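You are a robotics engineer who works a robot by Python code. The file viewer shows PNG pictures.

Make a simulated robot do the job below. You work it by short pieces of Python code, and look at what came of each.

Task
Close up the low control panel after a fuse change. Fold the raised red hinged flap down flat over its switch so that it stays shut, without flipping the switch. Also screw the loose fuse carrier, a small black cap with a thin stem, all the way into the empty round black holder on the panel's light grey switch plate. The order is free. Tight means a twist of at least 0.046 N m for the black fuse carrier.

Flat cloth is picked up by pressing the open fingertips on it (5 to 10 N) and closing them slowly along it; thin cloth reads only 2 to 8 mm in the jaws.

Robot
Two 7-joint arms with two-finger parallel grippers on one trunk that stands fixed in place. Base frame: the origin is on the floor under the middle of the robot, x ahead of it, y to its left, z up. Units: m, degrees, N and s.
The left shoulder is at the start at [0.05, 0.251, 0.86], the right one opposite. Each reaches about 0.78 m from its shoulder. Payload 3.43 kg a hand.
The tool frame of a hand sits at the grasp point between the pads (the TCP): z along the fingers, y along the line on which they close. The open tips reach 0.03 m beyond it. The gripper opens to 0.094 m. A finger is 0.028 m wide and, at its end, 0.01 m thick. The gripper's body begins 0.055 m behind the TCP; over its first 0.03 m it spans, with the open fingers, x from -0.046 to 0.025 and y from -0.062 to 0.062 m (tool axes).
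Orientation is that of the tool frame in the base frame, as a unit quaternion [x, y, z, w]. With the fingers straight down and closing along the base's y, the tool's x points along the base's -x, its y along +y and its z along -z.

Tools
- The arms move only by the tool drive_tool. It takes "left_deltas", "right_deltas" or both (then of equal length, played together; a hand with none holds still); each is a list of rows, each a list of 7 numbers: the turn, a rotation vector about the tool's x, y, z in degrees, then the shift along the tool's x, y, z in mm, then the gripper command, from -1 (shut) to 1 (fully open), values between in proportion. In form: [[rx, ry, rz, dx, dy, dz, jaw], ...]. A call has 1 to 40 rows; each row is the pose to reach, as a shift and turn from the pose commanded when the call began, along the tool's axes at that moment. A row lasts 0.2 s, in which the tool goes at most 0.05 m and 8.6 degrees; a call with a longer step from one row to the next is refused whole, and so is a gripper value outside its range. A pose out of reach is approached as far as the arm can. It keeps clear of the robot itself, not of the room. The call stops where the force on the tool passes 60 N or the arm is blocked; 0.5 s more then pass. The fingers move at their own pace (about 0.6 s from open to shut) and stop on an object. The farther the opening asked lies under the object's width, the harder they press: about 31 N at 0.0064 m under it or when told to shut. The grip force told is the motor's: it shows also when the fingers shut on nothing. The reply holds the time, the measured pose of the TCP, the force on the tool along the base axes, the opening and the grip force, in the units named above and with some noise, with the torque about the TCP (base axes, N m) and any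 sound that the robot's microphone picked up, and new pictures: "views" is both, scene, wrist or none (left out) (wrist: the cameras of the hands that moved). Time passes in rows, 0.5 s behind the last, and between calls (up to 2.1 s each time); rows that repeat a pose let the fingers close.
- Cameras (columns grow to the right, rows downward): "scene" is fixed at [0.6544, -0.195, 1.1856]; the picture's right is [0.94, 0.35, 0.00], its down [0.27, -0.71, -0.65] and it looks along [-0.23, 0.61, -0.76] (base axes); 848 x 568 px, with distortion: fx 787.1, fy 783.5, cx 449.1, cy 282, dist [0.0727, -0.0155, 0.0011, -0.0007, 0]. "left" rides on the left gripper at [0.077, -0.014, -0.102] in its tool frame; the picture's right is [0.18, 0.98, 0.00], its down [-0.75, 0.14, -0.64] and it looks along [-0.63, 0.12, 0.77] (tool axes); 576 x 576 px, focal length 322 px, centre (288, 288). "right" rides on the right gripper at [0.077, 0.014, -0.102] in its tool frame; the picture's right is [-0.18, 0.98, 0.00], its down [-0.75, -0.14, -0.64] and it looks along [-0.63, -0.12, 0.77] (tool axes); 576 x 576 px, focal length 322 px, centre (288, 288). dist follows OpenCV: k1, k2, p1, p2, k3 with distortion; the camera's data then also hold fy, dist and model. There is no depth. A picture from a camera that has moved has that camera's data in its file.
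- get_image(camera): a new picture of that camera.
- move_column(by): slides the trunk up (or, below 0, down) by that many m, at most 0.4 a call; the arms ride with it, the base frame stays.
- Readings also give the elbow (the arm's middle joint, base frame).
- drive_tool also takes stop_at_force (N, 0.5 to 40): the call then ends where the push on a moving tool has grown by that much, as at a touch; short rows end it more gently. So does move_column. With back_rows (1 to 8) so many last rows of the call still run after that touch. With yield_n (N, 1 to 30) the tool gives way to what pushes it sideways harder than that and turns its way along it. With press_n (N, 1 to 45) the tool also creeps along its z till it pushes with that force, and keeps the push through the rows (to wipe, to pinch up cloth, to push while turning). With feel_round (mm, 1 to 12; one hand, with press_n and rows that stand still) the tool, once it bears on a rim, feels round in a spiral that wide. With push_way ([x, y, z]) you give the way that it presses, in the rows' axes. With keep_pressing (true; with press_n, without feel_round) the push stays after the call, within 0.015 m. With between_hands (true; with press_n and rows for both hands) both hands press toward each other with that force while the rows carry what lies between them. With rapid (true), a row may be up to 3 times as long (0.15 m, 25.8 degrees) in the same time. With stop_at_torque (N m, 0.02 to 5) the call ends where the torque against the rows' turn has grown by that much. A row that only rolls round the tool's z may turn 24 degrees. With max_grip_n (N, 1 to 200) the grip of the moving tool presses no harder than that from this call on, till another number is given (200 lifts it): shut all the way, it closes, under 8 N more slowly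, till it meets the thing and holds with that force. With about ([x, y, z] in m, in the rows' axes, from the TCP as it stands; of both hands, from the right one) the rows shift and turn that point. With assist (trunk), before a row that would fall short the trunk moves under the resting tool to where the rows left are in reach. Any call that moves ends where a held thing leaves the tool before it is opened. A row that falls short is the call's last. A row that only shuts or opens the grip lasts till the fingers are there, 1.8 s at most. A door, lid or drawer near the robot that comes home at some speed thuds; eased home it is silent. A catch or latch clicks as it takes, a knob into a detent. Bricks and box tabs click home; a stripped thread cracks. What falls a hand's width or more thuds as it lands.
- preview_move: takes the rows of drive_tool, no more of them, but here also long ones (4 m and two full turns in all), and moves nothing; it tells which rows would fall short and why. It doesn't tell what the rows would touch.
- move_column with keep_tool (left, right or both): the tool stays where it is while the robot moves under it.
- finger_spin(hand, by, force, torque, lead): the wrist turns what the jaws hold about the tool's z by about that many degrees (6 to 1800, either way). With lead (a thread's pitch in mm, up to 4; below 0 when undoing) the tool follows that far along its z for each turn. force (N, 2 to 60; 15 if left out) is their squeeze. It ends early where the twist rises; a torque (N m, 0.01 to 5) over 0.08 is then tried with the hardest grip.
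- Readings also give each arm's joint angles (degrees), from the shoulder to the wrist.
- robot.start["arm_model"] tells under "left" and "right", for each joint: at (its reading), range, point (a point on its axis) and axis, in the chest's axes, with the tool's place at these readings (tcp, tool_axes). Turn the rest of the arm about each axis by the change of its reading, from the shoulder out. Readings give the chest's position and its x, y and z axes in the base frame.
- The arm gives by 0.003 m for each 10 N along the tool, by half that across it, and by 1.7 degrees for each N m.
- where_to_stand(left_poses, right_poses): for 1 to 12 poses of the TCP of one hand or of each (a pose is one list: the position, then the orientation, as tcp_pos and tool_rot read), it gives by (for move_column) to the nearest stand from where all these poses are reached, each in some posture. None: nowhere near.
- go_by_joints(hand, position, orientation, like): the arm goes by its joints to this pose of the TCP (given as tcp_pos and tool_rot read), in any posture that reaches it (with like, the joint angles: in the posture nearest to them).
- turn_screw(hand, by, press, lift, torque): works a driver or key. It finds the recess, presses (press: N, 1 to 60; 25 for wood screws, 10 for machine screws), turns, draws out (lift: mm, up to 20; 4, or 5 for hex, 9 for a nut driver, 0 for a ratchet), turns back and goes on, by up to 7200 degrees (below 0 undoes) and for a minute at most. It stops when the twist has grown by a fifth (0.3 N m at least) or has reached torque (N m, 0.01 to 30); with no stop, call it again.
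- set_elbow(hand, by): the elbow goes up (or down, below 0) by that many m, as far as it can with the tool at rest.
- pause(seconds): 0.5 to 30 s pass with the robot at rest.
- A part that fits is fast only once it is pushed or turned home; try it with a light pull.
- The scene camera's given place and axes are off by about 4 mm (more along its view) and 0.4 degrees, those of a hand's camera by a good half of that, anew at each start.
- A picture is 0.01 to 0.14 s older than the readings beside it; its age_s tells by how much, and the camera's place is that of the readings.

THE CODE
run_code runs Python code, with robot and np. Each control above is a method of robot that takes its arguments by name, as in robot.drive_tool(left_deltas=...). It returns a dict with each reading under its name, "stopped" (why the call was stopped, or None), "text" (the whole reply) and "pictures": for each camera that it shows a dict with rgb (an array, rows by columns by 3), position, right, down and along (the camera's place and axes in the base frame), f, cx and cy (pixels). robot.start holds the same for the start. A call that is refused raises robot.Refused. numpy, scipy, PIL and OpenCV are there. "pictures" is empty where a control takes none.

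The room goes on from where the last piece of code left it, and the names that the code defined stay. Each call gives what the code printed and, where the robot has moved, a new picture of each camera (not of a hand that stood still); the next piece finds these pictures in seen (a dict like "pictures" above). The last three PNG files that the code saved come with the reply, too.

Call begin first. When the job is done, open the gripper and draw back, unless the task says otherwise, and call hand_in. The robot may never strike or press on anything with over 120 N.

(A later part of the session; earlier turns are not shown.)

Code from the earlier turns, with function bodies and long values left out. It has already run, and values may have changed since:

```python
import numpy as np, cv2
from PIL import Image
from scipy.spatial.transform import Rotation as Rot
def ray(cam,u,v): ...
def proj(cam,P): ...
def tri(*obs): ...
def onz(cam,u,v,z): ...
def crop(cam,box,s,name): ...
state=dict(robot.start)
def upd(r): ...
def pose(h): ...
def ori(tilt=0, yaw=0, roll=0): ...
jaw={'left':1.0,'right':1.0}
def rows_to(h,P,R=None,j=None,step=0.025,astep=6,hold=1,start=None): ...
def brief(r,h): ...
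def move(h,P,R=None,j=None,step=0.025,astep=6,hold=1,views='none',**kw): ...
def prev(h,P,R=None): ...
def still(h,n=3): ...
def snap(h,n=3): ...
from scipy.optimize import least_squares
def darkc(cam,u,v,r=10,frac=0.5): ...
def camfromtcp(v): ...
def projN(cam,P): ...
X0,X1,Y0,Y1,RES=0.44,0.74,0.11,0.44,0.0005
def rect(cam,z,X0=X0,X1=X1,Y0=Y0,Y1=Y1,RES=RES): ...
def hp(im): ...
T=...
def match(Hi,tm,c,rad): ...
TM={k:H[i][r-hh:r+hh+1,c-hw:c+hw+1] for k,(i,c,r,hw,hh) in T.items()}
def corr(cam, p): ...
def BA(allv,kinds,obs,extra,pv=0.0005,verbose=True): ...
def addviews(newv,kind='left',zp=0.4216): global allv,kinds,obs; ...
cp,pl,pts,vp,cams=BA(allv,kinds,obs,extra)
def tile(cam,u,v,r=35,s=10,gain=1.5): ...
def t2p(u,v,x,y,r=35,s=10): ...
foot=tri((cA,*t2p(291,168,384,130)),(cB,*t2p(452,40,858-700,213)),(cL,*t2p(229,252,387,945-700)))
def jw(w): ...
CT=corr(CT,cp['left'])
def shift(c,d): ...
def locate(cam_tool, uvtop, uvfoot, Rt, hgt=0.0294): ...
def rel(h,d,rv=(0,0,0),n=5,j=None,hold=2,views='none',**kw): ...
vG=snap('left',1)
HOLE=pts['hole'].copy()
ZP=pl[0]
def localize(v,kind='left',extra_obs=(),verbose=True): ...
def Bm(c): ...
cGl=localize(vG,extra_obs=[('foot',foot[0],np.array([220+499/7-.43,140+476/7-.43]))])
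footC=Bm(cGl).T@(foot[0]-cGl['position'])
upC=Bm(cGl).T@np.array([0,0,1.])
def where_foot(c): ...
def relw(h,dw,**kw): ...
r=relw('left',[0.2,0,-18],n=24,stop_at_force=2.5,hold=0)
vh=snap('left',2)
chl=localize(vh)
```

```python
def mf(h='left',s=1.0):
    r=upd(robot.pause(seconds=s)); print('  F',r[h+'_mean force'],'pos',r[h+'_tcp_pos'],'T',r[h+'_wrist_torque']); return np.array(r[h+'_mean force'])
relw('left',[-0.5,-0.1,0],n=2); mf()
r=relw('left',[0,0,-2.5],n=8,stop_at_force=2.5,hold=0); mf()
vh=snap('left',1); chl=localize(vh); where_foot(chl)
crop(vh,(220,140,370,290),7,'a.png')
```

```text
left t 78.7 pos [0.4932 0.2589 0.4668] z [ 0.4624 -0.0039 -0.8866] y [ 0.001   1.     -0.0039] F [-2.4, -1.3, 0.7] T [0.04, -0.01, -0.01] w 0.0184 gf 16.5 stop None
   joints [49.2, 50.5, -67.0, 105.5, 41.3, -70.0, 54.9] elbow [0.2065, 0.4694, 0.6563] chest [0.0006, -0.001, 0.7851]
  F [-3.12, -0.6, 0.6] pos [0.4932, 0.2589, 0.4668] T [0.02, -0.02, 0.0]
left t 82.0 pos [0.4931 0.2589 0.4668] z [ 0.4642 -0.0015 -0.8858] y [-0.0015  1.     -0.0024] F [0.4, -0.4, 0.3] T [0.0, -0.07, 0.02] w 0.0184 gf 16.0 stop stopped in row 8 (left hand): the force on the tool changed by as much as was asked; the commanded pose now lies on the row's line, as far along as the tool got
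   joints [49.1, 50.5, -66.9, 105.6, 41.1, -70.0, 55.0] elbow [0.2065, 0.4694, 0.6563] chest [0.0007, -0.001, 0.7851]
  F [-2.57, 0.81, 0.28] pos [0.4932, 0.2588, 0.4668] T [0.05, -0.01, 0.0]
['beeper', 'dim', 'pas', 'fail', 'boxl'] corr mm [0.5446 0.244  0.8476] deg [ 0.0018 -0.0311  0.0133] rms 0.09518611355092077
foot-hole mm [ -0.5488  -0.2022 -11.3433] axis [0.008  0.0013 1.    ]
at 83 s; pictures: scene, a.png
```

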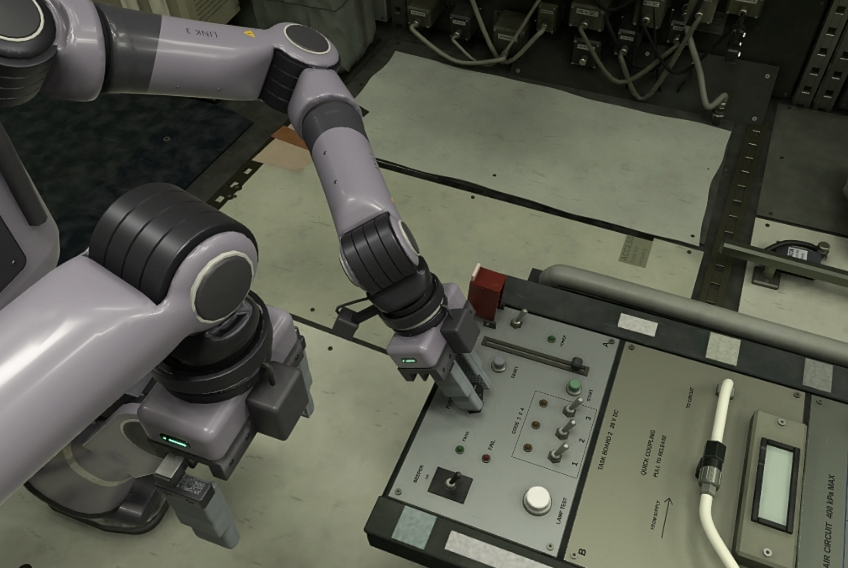

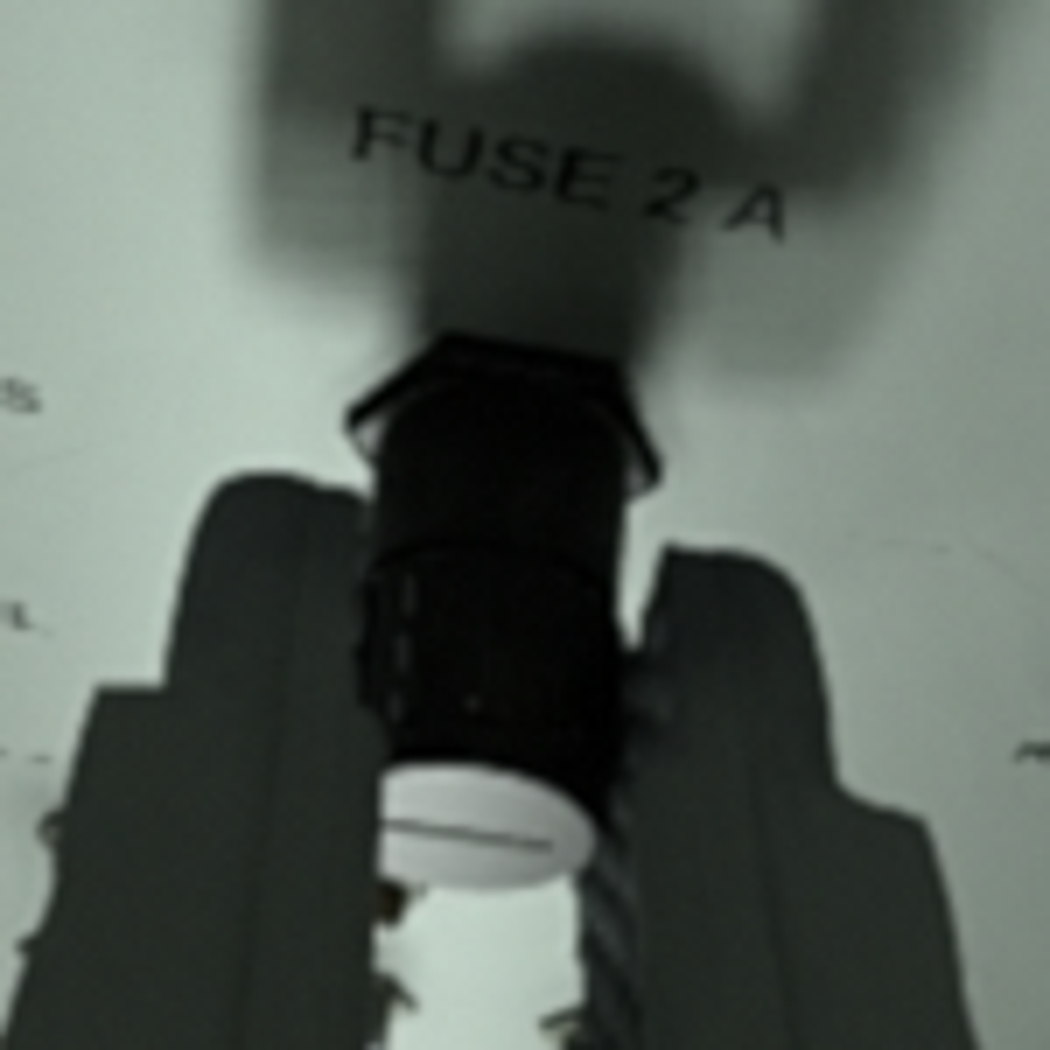

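```python
rows=[[0,0,0,0,0,0,jw(w)] for w in (0.018,0.022,0.026,0.030,0.036,0.036,0.036,0.036)]
jaw['left']=jw(0.036)
r=upd(robot.drive_tool(left_deltas=rows,views='none')); brief(r,'left'); mf()
relw('left',[-6,0,25],n=5)
vh=snap('left',1); chl=localize(vh)
crop(vh,(220,110,370,260),7,'a.png')
for h in (0.015,0.018,0.021): print(h,(projN(chl,HOLE+[0,0,h])-[220,110]+.43)*7)
```

```text
left t 85.4 pos [0.4935 0.2584 0.4669] z [ 0.468  -0.0015 -0.8837] y [-0.0015  1.     -0.0024] F [-0.3, -0.1, -0.4] T [0.02, 0.03, 0.05] w 0.0354 gf 0.1 stop None
   joints [49.0, 50.4, -66.8, 105.7, 40.8, -70.0, 55.3] elbow [0.2101, 0.471, 0.6575] chest [0.0007, -0.001, 0.7851]
  F [0.04, -0.02, -0.01] pos [0.4935, 0.2584, 0.4668] T [0.04, -0.03, -0.02]
left t 87.9 pos [0.4885 0.2571 0.4895] z [ 0.4697 -0.0034 -0.8828] y [-0.001   1.     -0.0044] F [0.2, 0.4, 0.4] T [0.02, -0.05, -0.01] w 0.0354 gf 0.2 stop None
   joints [50.6, 51.9, -65.3, 109.2, 43.0, -73.3, 55.4] elbow [0.2075, 0.4736, 0.6633] chest [0.0007, -0.001, 0.7851]
['beeper', 'dim', 'pas', 'fail', 'reset', 'power'] corr mm [ 0.1367  0.5515 -0.5565] deg [ 0.0309 -0.0254 -0.0668] rms 0.11658175138617176
0.015 [497.0838 754.2774]
0.018 [493.3586 788.7024]
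0.021 [489.5809 823.6121]
at 88 s; pictures: scene, left, a.png
```

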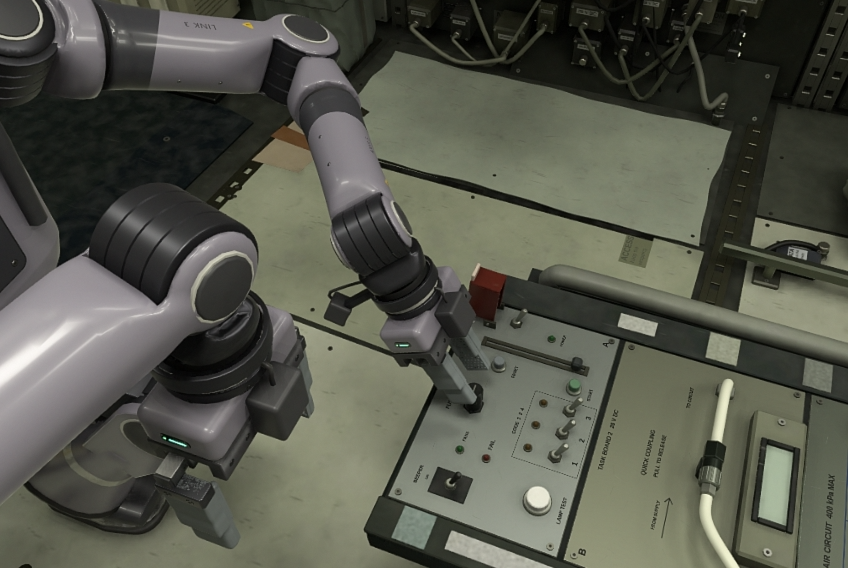

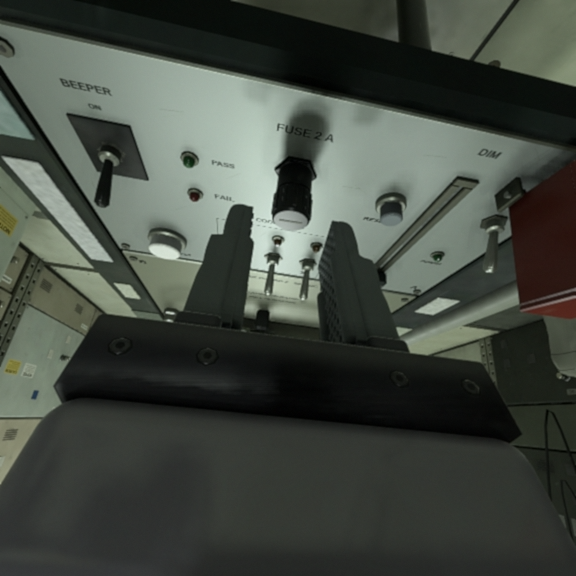

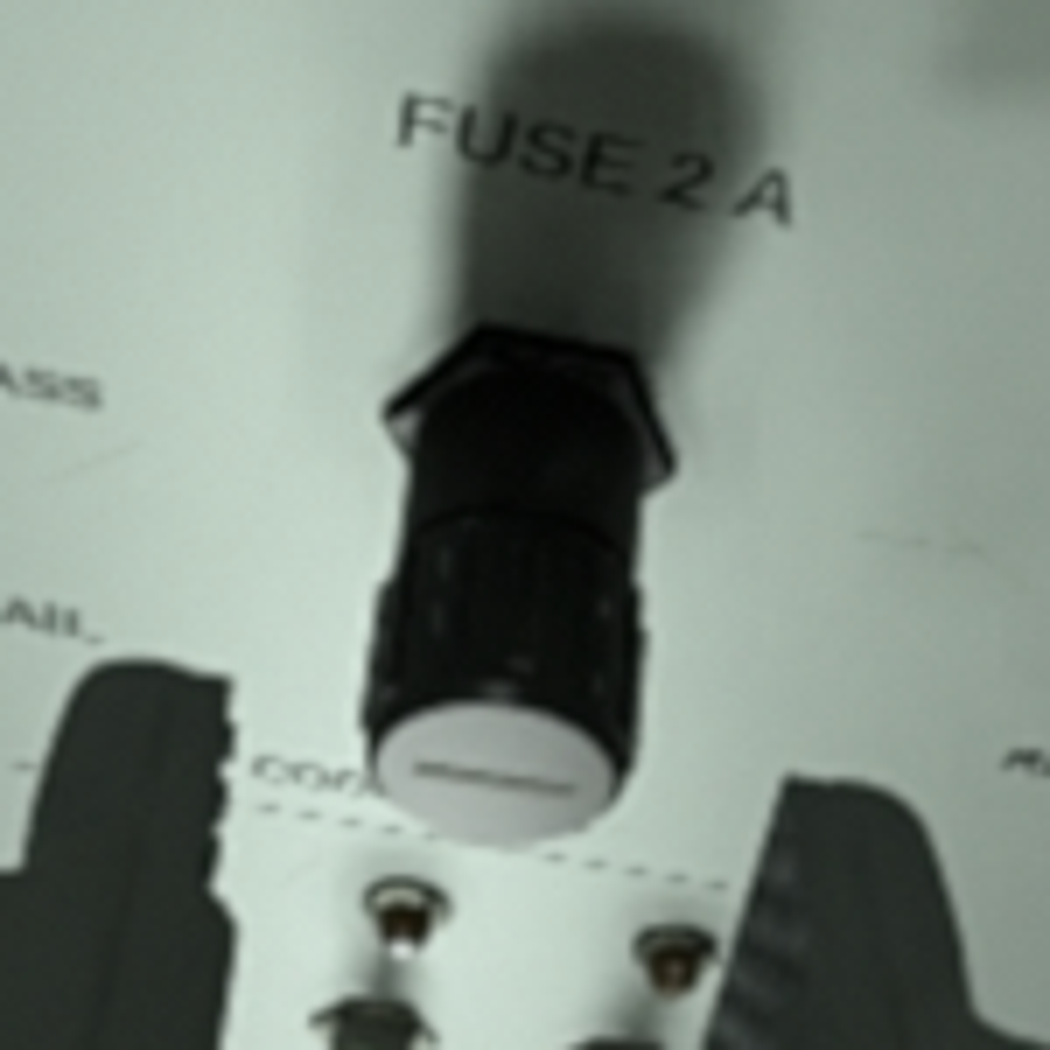

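```python
def true_tool(c):
    Rw=Bm(c)@Bm(CT).T
    return c['position']-Rw@CT['position'],Rot.from_matrix(Rw)
move('left',[0.498,0.258,0.51],ori(14),step=0.01)
move('left',[HOLE[0],HOLE[1],0.497],ori(0),step=0.01,hold=3)
vh=snap('left',1); chl=localize(vh); pt,Rt=true_tool(chl)
print('true tcp',pt,'z',Rt.apply([0,0,1]),'y',Rt.apply([0,1,0]),'hole in tool',Rt.inv().apply(HOLE-pt))
crop(vh,(220,140,370,290),7,'a.png')
print((projN(chl,HOLE+[0,0,0.0172])-[220,140]+.43)*7)
```

```text
left t 89.6 pos [0.4976 0.2581 0.5115] z [ 0.2423  0.     -0.9702] y [0. 1. 0.] F [-0.1, -0.7, 0.4] T [-0.02, 0.01, 0.03] w 0.0354 gf 0.0 stop None
   joints [58.0, 46.3, -63.5, 98.9, 58.8, -85.5, 46.4] elbow [0.2401, 0.4546, 0.6755] chest [0.0007, -0.001, 0.7851]
left t 90.9 pos [0.5046 0.2584 0.4972] z [-0.004 -0.002 -1.   ] y [-0.     1.    -0.002] F [0.1, -0.1, -0.1] T [0.0, -0.01, 0.0] w 0.0354 gf 0.1 stop None
   joints [61.4, 38.6, -64.2, 82.8, 67.5, -93.8, 38.3] elbow [0.2662, 0.4205, 0.6783] chest [0.0007, -0.001, 0.7851]
['fuse', 'beeper', 'dim', 'power'] corr mm [ 0.0401 -0.3941  0.6749] deg [-0.0082  0.0321 -0.0485] rms 0.02476907281918167
true tcp [0.5037 0.2592 0.4972] z [-0.0025 -0.0027 -1.    ] y [ 0.0009  1.     -0.0027] hole in tool [-0.0008 -0.001   0.0595]
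[467.7721 590.4133]
at 91 s; pictures: scene, left, a.png
```

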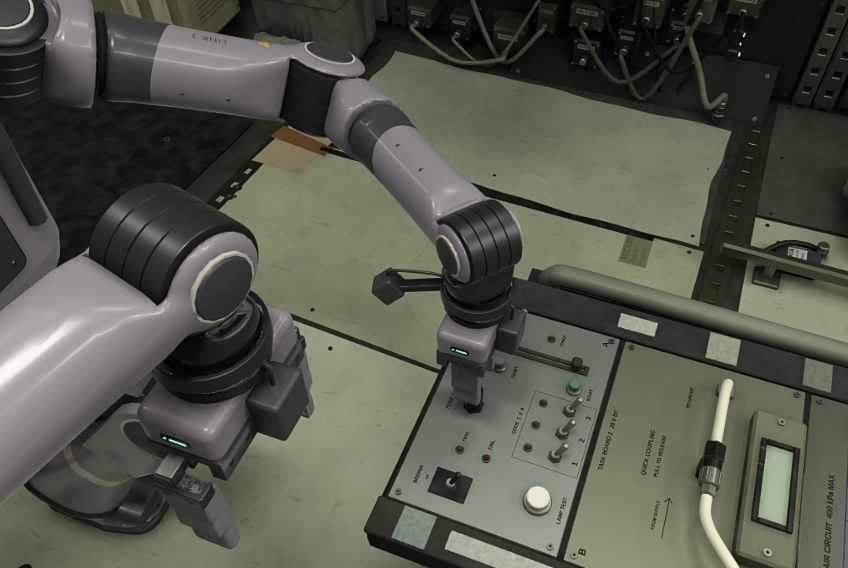

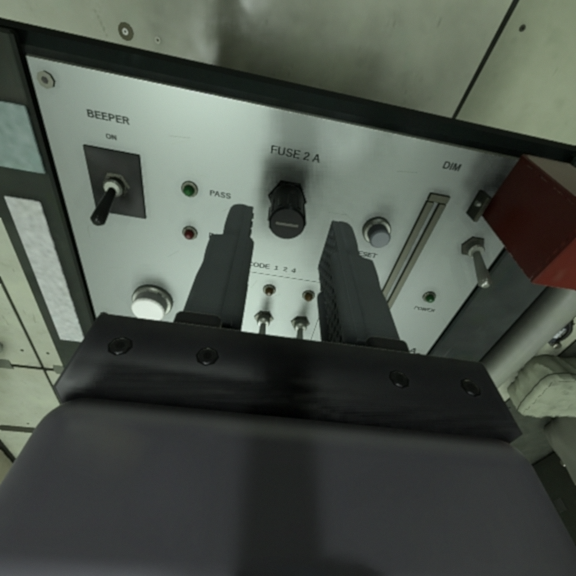

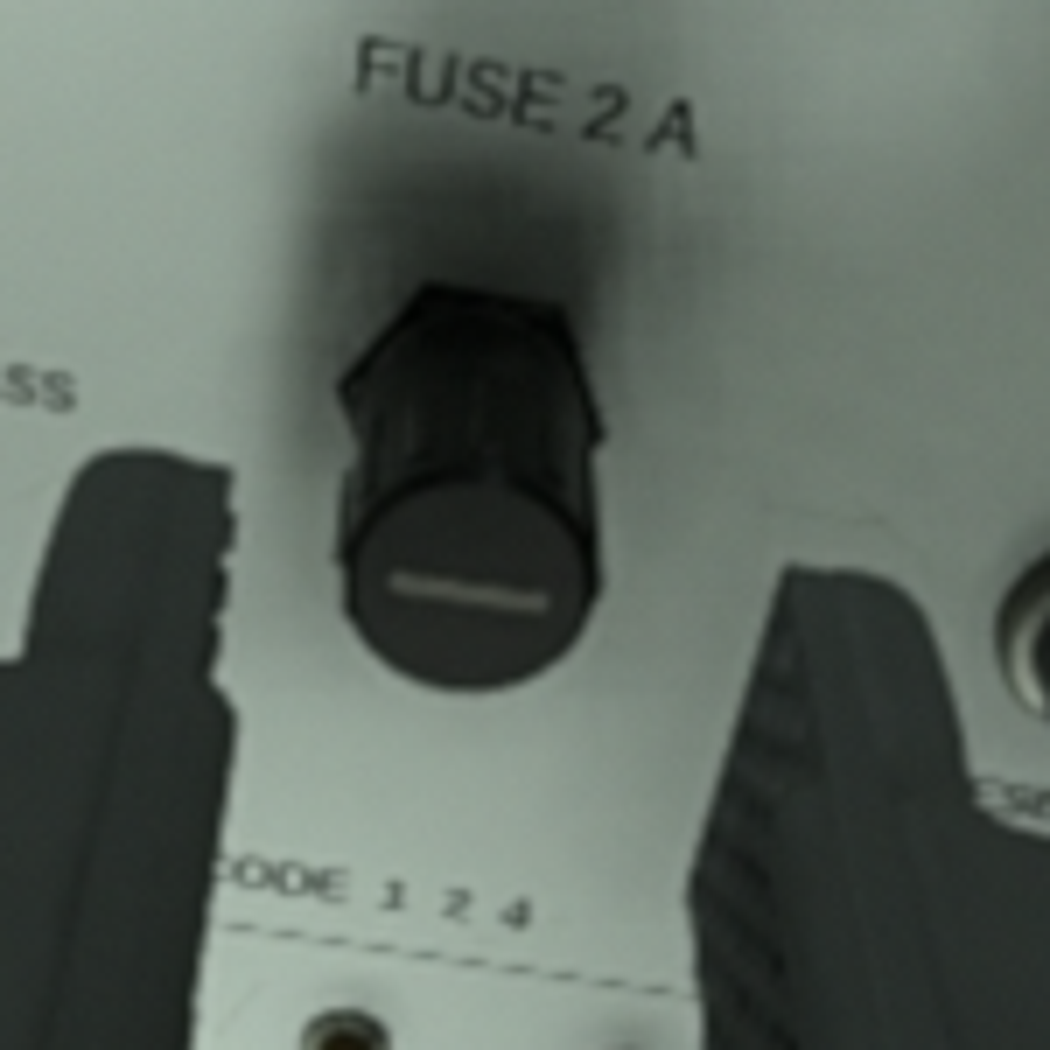

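```python
rel('left',[-0.8,-0.9,26],n=8,j=jw(0.030),stop_at_force=4)
vh=snap('left',1); chl=localize(vh); pt,Rt=true_tool(chl)
print('true tcp',pt,'z',Rt.apply([0,0,1]),'hole in tool',Rt.inv().apply(HOLE-pt))
crop(vh,(220,160,370,310),7,'a.png')
print((projN(chl,HOLE+[0,0,0.0172])-[220,160]+.43)*7)
```

```text
left t 93.6 pos [0.506  0.2574 0.4721] z [-0.004 -0.002 -1.   ] y [-0.     1.    -0.002] F [-0.3, -0.6, -0.5] T [0.02, -0.01, -0.05] w 0.0294 gf 0.1 stop None
   joints [59.1, 37.7, -65.0, 80.6, 65.8, -90.7, 37.4] elbow [0.2647, 0.4163, 0.6646] chest [0.0007, -0.001, 0.7851]
['fuse', 'beeper', 'dim', 'power'] corr mm [-0.3198  0.8908 -0.0236] deg [-0.0371 -0.0022 -0.0938] rms 0.03890571949467065
true tcp [0.5044 0.2588 0.4715] z [-0.0037 -0.0021 -1.    ] hole in tool [-0.0001 -0.0007  0.0338]
[471.6787 631.8366]
at 94 s; pictures: scene, left, a.png
```

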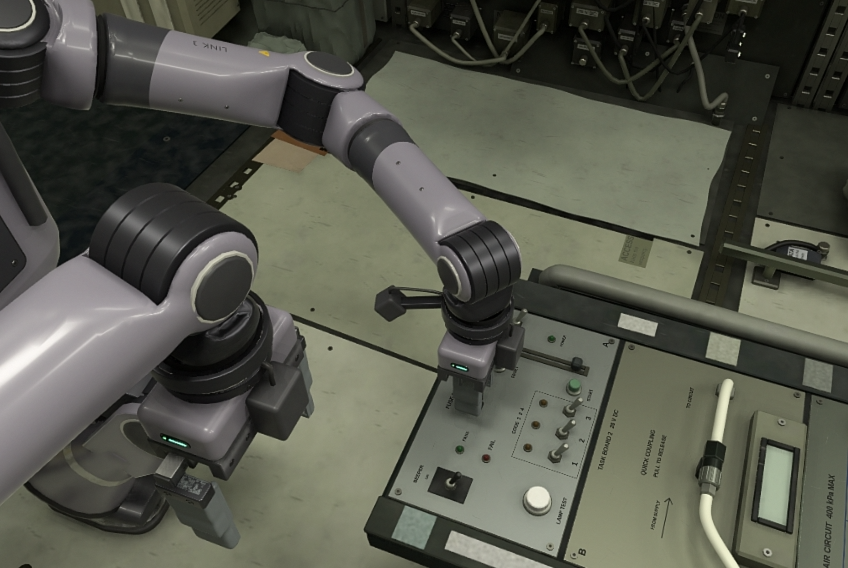

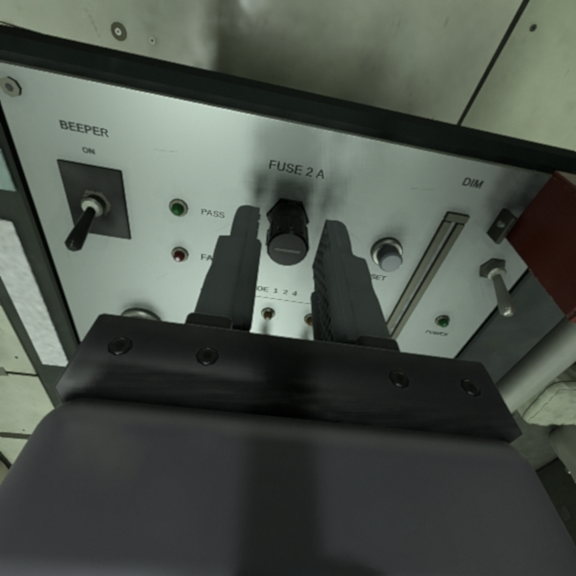

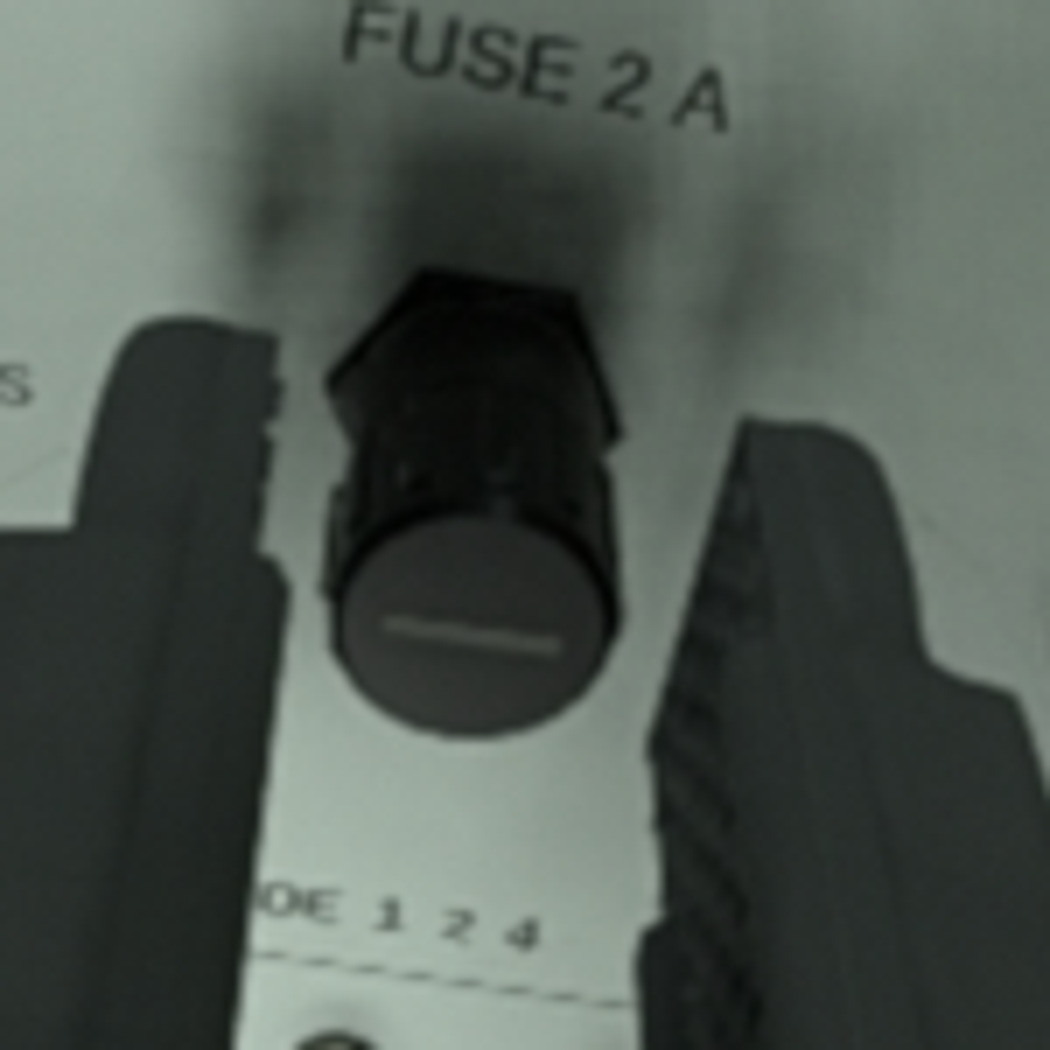

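```python
rel('left',[0,-0.4,0.5],n=1)
r=upd(robot.finger_spin(hand='left',by=120,force=12,torque=0.065,lead=1.0)); print(r['text'])
vh=snap('left',1); chl=localize(vh); pt,Rt=true_tool(chl)
print('true tcp',pt,'z',Rt.apply([0,0,1]),'y',Rt.apply([0,1,0]),'hole in tool',Rt.inv().apply(HOLE-pt))
crop(vh,(220,160,370,310),7,'a.png')
print((projN(chl,HOLE+[0,0,0.0172])-[220,160]+.43)*7)
```

```text
left t 94.8 pos [0.5061 0.2576 0.4724] z [-0.004 -0.002 -1.   ] y [-0.     1.    -0.002] F [0.2, 0.0, -0.4] T [0.02, -0.02, 0.04] w 0.0294 gf 0.0 stop None
   joints [59.2, 37.8, -64.9, 80.6, 65.8, -90.8, 37.4] elbow [0.2647, 0.4163, 0.6646] chest [0.0007, -0.001, 0.7851]
t: 108.4
left_tcp_pos: [0.5059, 0.2573, 0.472]
left_tool_rot: [0.778, 0.628, 0.0, -0.002]
left_wrist_force: [-0.4, 0.0, -0.1]
left_mean force: [-0.29, 0.45, -0.03]
left_wrist_torque: [0.02, -0.03, 0.0]
left_grip_width: 0.0299
left_gripper_force: 0.0
left_joint angles: [63.4, 38.9, -72.0, 80.6, 69.8, -87.5, -63.4]
left_elbow: [0.2677, 0.4229, 0.682]
right_tcp_pos: [0.4293, 0.0068, 0.7057]
right_tool_rot: [0.0, 1.0, 0.0, 0.0]
right_wrist_force: [0.0, -0.9, -0.3]
right_mean force: [-0.01, -0.03, 0.02]
right_wrist_torque: [0.02, 0.03, 0.01]
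right_grip_width: 0.0942
right_gripper_force: 0.1
right_joint angles: [106.5, 6.7, -90.4, 80.8, -74.0, 94.0, -105.3]
right_elbow: [0.3367, -0.2672, 0.8702]
trunk travel left (down, up): [-0.001, 0.431]
chest position: [0.0007, -0.001, 0.7851]
chest axes: [[1.0, 0.0, 0.0], [0.0, 1.0, 0.0], [0.0, 0.0, 1.0]]
fingers rolled: 82.0
strokes: 3
stopped: the twist at the wrist rose to the torque asked for
['reset', 'code', 'lamp', 'boxl', 'boxr'] corr mm [-0.3369  0.1805  0.1309] deg [-0.0083 -0.0238  0.0069] rms 0.0738335333289131
true tcp [0.505  0.2582 0.4712] z [-0.0032  0.0048 -1.    ] y [ 0.9768 -0.2139 -0.0041] hole in tool [-0.0004 -0.0004  0.0334]
[475.177  639.4087]
at 109 s; pictures: scene, left, a.png
```

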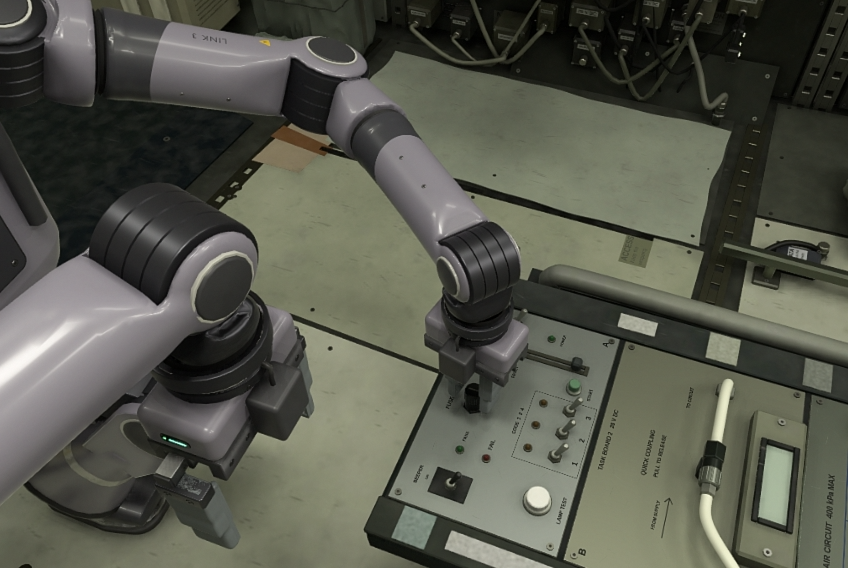

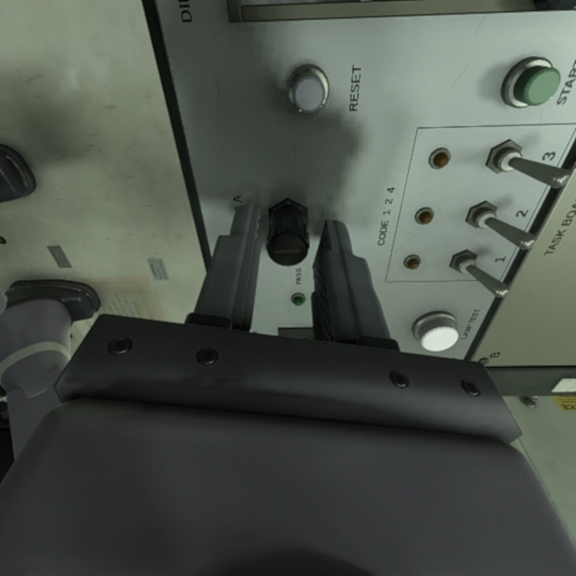

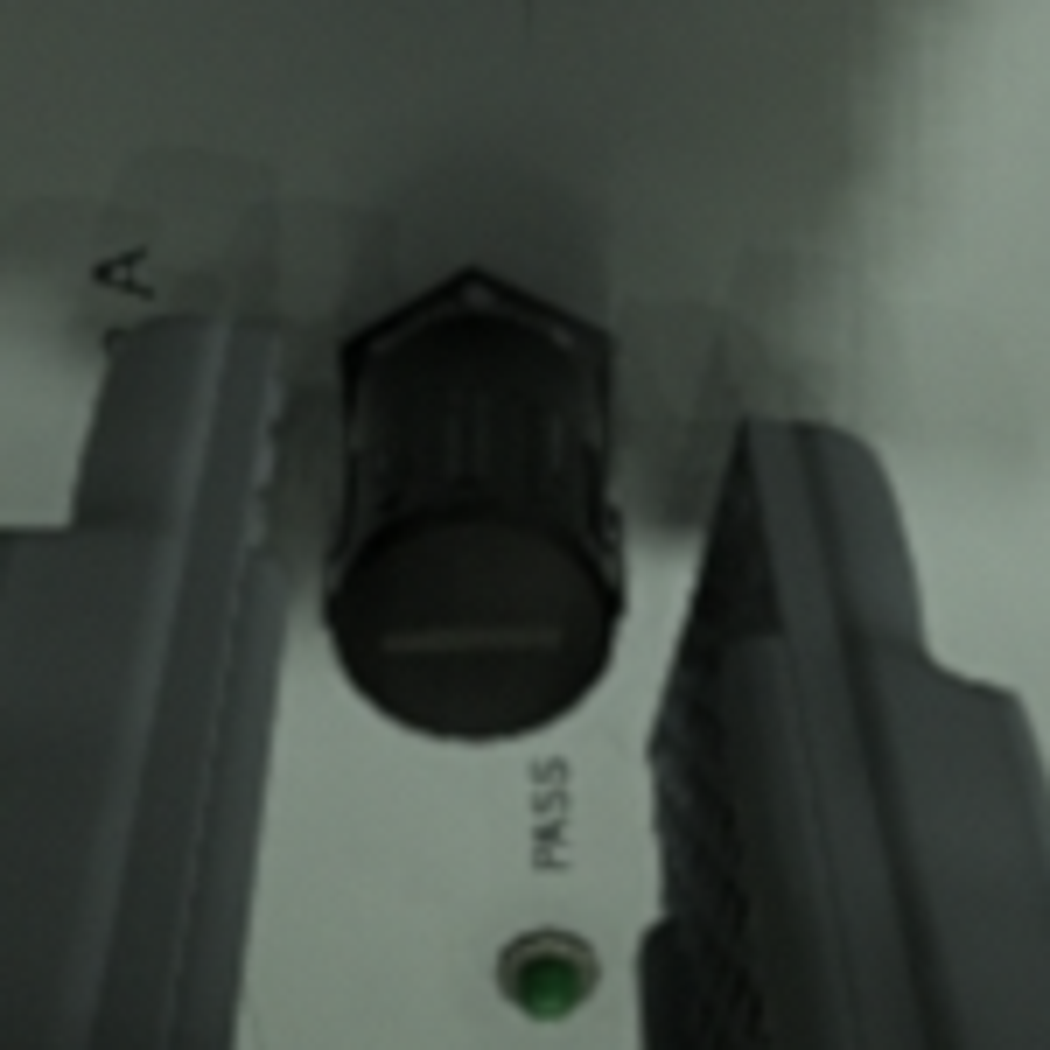

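```python
relw('left',[0,0,45],n=5,j=jw(0.05))
move('left',[0.50,0.258,0.53],ori(0),astep=8,j=1.0)
prev('left',[0.515,0.265,0.51],ori(78))
move('left',[0.50,0.265,0.55],ori(40),astep=6)
prev('left',[0.515,0.265,0.51],ori(78))
```

```text
left t 110.4 pos [0.5047 0.2579 0.5168] z [-0.0025  0.0031 -1.    ] y [ 0.9775 -0.211  -0.0031] F [0.5, 0.1, 0.8] T [-0.01, 0.02, -0.02] w 0.0498 gf 0.1 stop None
   joints [67.1, 40.1, -69.8, 83.8, 72.2, -93.1, -62.1] elbow [0.2727, 0.4275, 0.6986] chest [0.0007, -0.001, 0.7851]
left t 113.4 pos [0.4995 0.2574 0.5289] z [ 0.    -0.004 -1.   ] y [-0.006  1.    -0.004] F [1.2, 0.3, -0.1] T [-0.03, 0.0, 0.0] w 0.094 gf 0.1 stop None
   joints [61.8, 39.0, -59.5, 86.2, 67.5, -99.5, 39.7] elbow [0.2679, 0.4242, 0.6787] chest [0.0007, -0.001, 0.7846]
every row is in reach
left t 115.2 pos [0.5011 0.2655 0.5517] z [ 0.6411 -0.0072 -0.7674] y [ 0.0108  0.9999 -0.0004] F [0.6, -0.5, 0.1] T [0.02, -0.01, -0.01] w 0.094 gf 0.1 stop None
   joints [49.0, 55.7, -58.8, 116.8, 35.9, -72.4, 56.8] elbow [0.192, 0.4847, 0.674] chest [-0.0006, 0.0, 0.7857]
every row is in reach
at 115 s; pictures: scene, left
```

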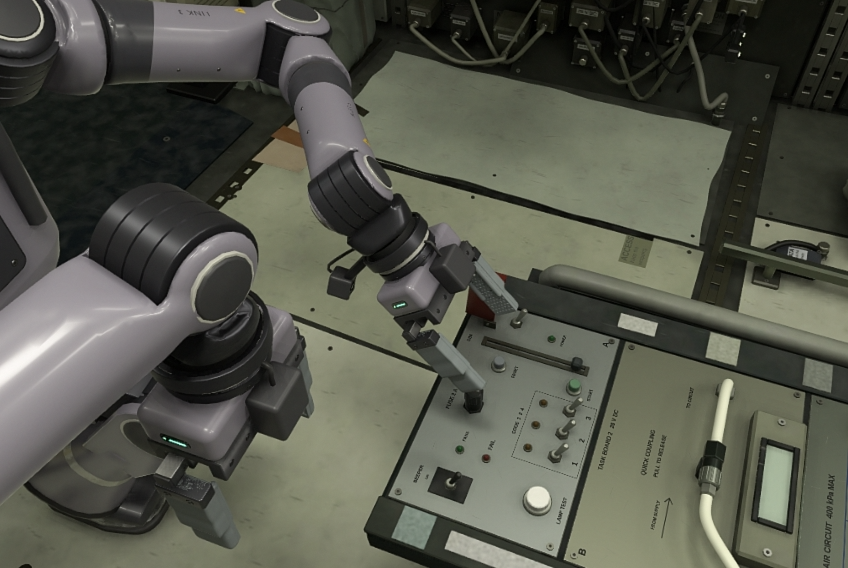

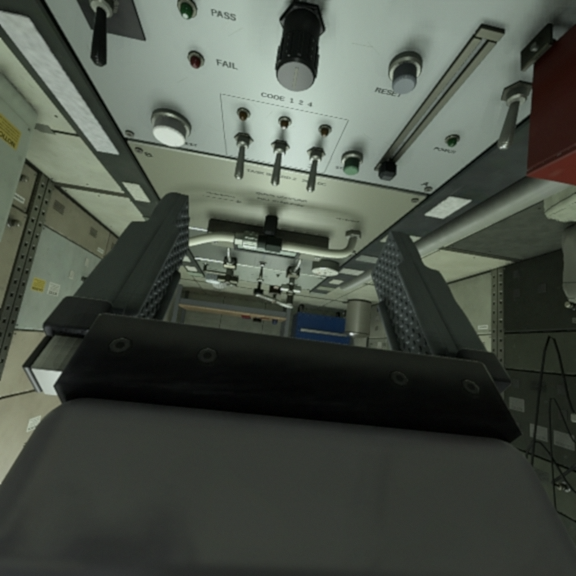

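```python
move('left',[0.50,0.262,0.535],ori(78),astep=5)
move('left',[0.505,0.262,0.500],ori(78),step=0.006,stop_at_force=4,hold=2)
vs=snap('left',1); cs=corr(vs,cp['left']); print(cs['position'])
u,v_=projN(cs,HOLE); print(u,v_)
def side(vs,name,gain=2.0):
    cs=corr(vs,cp['left']); u,v_=projN(cs,HOLE)
    t=tile(vs,u,v_,r=70,s=7,gain=gain)[::-1,::-1]
    Image.fromarray(np.ascontiguousarray(t)).save(name)
side(vs,'a.png')
```

```text
left t 117.2 pos [0.4996 0.2632 0.5334] z [ 0.979  -0.001  -0.2039] y [0.0018 1.     0.0041] F [0.0, -0.6, 0.1] T [0.03, 0.02, 0.04] w 0.094 gf 0.2 stop None
   joints [25.5, 55.3, -59.2, 117.3, -31.8, -54.4, 90.8] elbow [0.1372, 0.4857, 0.6253] chest [-0.0001, 0.0013, 0.7841]
left t 119.1 pos [0.5043 0.2621 0.5004] z [ 0.9768  0.01   -0.2137] y [-0.0097  0.9999  0.0025] F [-0.3, 0.9, 1.0] T [0.02, -0.01, 0.01] w 0.094 gf 0.0 stop None
   joints [23.4, 51.6, -59.4, 111.2, -36.4, -52.2, 93.7] elbow [0.137, 0.474, 0.6067] chest [-0.0001, 0.0013, 0.7841]
[0.3811 0.2456 0.4444]
311.52130474873826 103.25188468471265
at 120 s; pictures: scene, left, a.png
```

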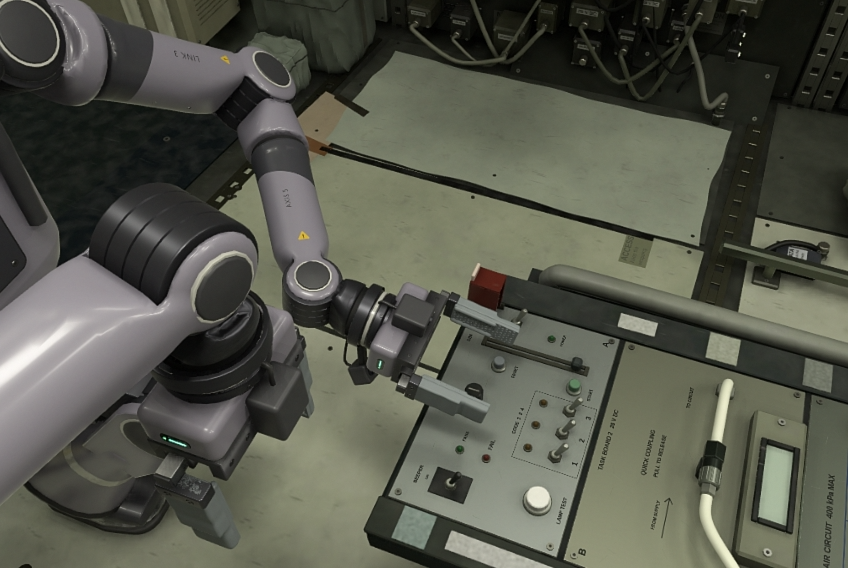

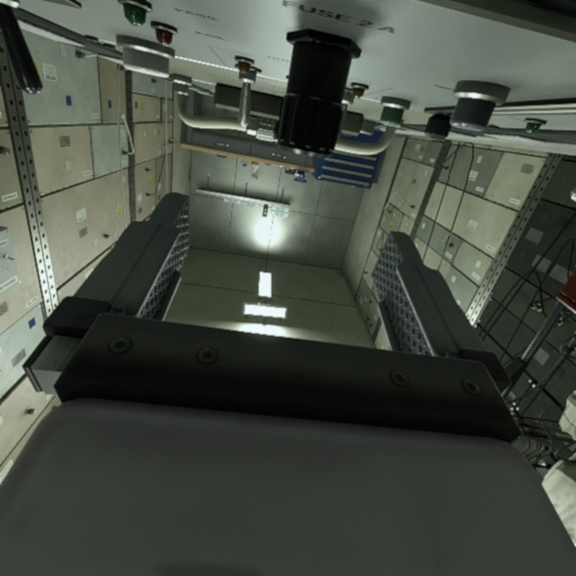

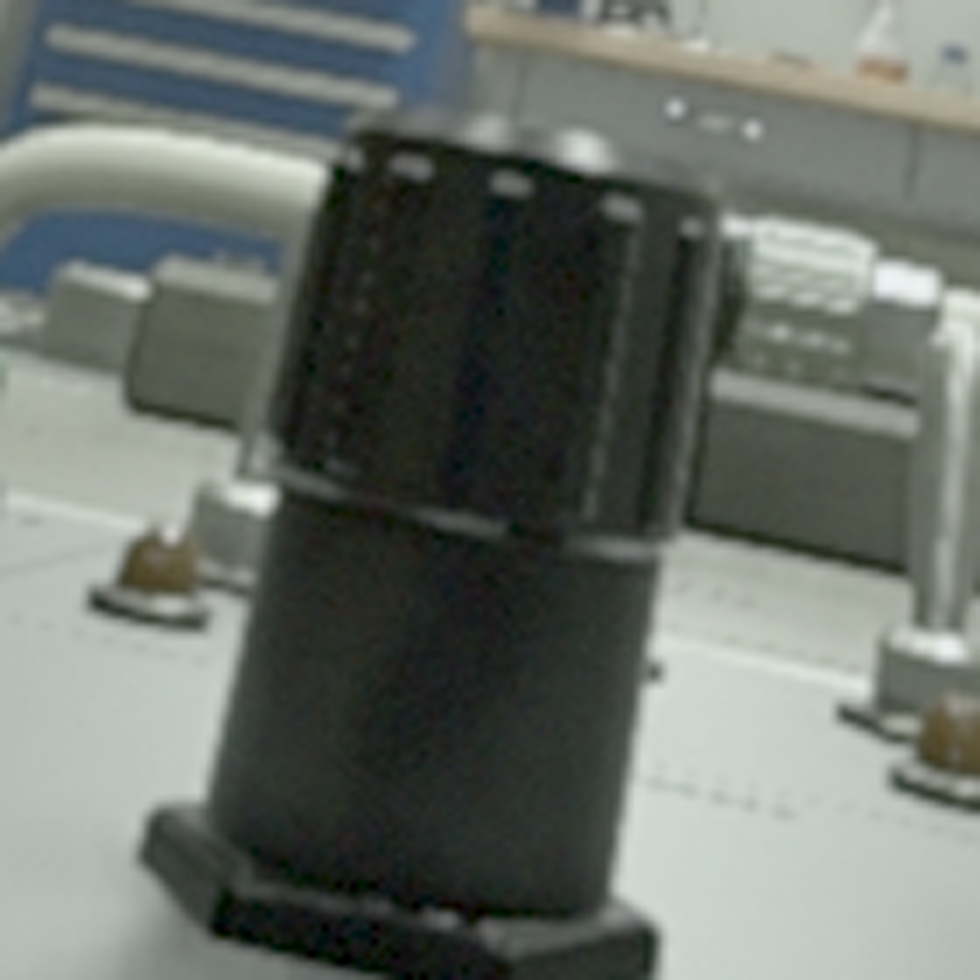

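```python
move('left',[0.50,0.262,0.545],ori(78),step=0.012)
move('left',[0.50,0.26,0.545],ori(0),astep=6)
move('left',[HOLE[0],HOLE[1],0.505],ori(0,0,-80),astep=8,j=jw(0.032),hold=2)
def centre(ztcp,verbose=True):
    global vh,chl,pt,Rt
    vh=snap('left',1); chl=localize(vh,verbose=verbose); pt,Rt=true_tool(chl)
    d=Rt.inv().apply(np.array([HOLE[0],HOLE[1],ztcp])-pt)*1000
    if verbose: print('true tcp',pt,'z',Rt.apply([0,0,1]),'need',d)
    return d
d=centre(0.471); rel('left',[d[0],d[1],d[2]-8],n=6,stop_at_force=4)
d=centre(0.471); rel('left',d,n=4,stop_at_force=4)
d=centre(0.471)
crop(vh,(220,160,370,310),7,'a.png')
```

```text
left t 120.8 pos [0.5002 0.2604 0.545 ] z [ 0.9787  0.0013 -0.2055] y [-0.0016  1.     -0.0013] F [0.2, -0.4, -0.4] T [-0.03, -0.03, 0.0] w 0.094 gf 0.0 stop None
   joints [26.5, 55.7, -58.7, 119.0, -29.4, -55.3, 89.3] elbow [0.1391, 0.4872, 0.6264] chest [-0.0001, 0.0013, 0.7838]
left t 124.0 pos [0.4998 0.2616 0.546 ] z [ 0.004 -0.002 -1.   ] y [ 0.008  1.    -0.002] F [0.9, -0.2, -0.1] T [0.03, 0.0, -0.01] w 0.094 gf 0.1 stop None
   joints [63.4, 39.8, -59.1, 87.1, 68.8, -101.0, 39.3] elbow [0.2683, 0.4308, 0.6844] chest [0.0004, -0.0007, 0.7833]
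left t 127.7 pos [0.5045 0.2558 0.5033] z [-0.0043 -0.001  -1.    ] y [-0.9853  0.1705  0.0041] F [0.1, -0.5, 0.2] T [0.0, 0.02, 0.01] w 0.0317 gf 0.1 stop None
   joints [55.3, 35.3, -52.7, 83.3, 60.3, -100.5, 116.1] elbow [0.2648, 0.4096, 0.6497] chest [-0.0004, 0.0013, 0.7866]
['fuse', 'pas', 'fail', 'code', 'start', 'task', 'boxl'] corr mm [-0.0142  0.4723  0.6669] deg [0.0045 0.0344 0.0159] rms 0.05523816845812878
true tcp [0.503  0.2571 0.5034] z [-0.003  -0.0004 -1.    ] need [-1.2039 -1.2699 32.4023]
left t 129.9 pos [0.5058 0.2571 0.4788] z [-0.0028  0.0002 -1.    ] y [-0.9849  0.1733  0.0028] F [0.7, 0.4, 0.2] T [0.0, 0.01, 0.02] w 0.0317 gf 0.0 stop None
   joints [53.3, 34.7, -53.4, 81.1, 58.7, -97.4, 114.8] elbow [0.2619, 0.4067, 0.6441] chest [-0.0004, 0.0013, 0.7866]
['pas', 'fail', 'code', 'start', 'boxl'] corr mm [-1.2058 -0.5489  0.749 ] deg [ 0.0108  0.0286 -0.0447] rms 0.06700520491176196
true tcp [0.5044 0.2579 0.4792] z [-0.0031 -0.001  -1.    ] need [-0.1348  0.045   8.2418]
left t 131.8 pos [0.5063 0.258  0.4708] z [-0.0026  0.0031 -1.    ] y [-0.9854  0.1705  0.0031] F [0.8, 0.4, -0.2] T [0.0, -0.01, -0.02] w 0.0317 gf 0.1 stop None
   joints [52.7, 34.4, -53.7, 80.3, 58.1, -96.4, 114.4] elbow [0.2576, 0.4058, 0.6384] chest [-0.0004, 0.0013, 0.7866]
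['pas', 'fail', 'code', 'start', 'boxl'] corr mm [-0.0932  0.5042  0.0031] deg [-0.0024  0.0537 -0.0545] rms 0.04857392022641974
true tcp [0.5049 0.258  0.471 ] z [-0.0031 -0.0002 -1.    ] need [ 0.0681  0.5322 -0.04  ]
at 132 s; pictures: scene, left, a.png
```

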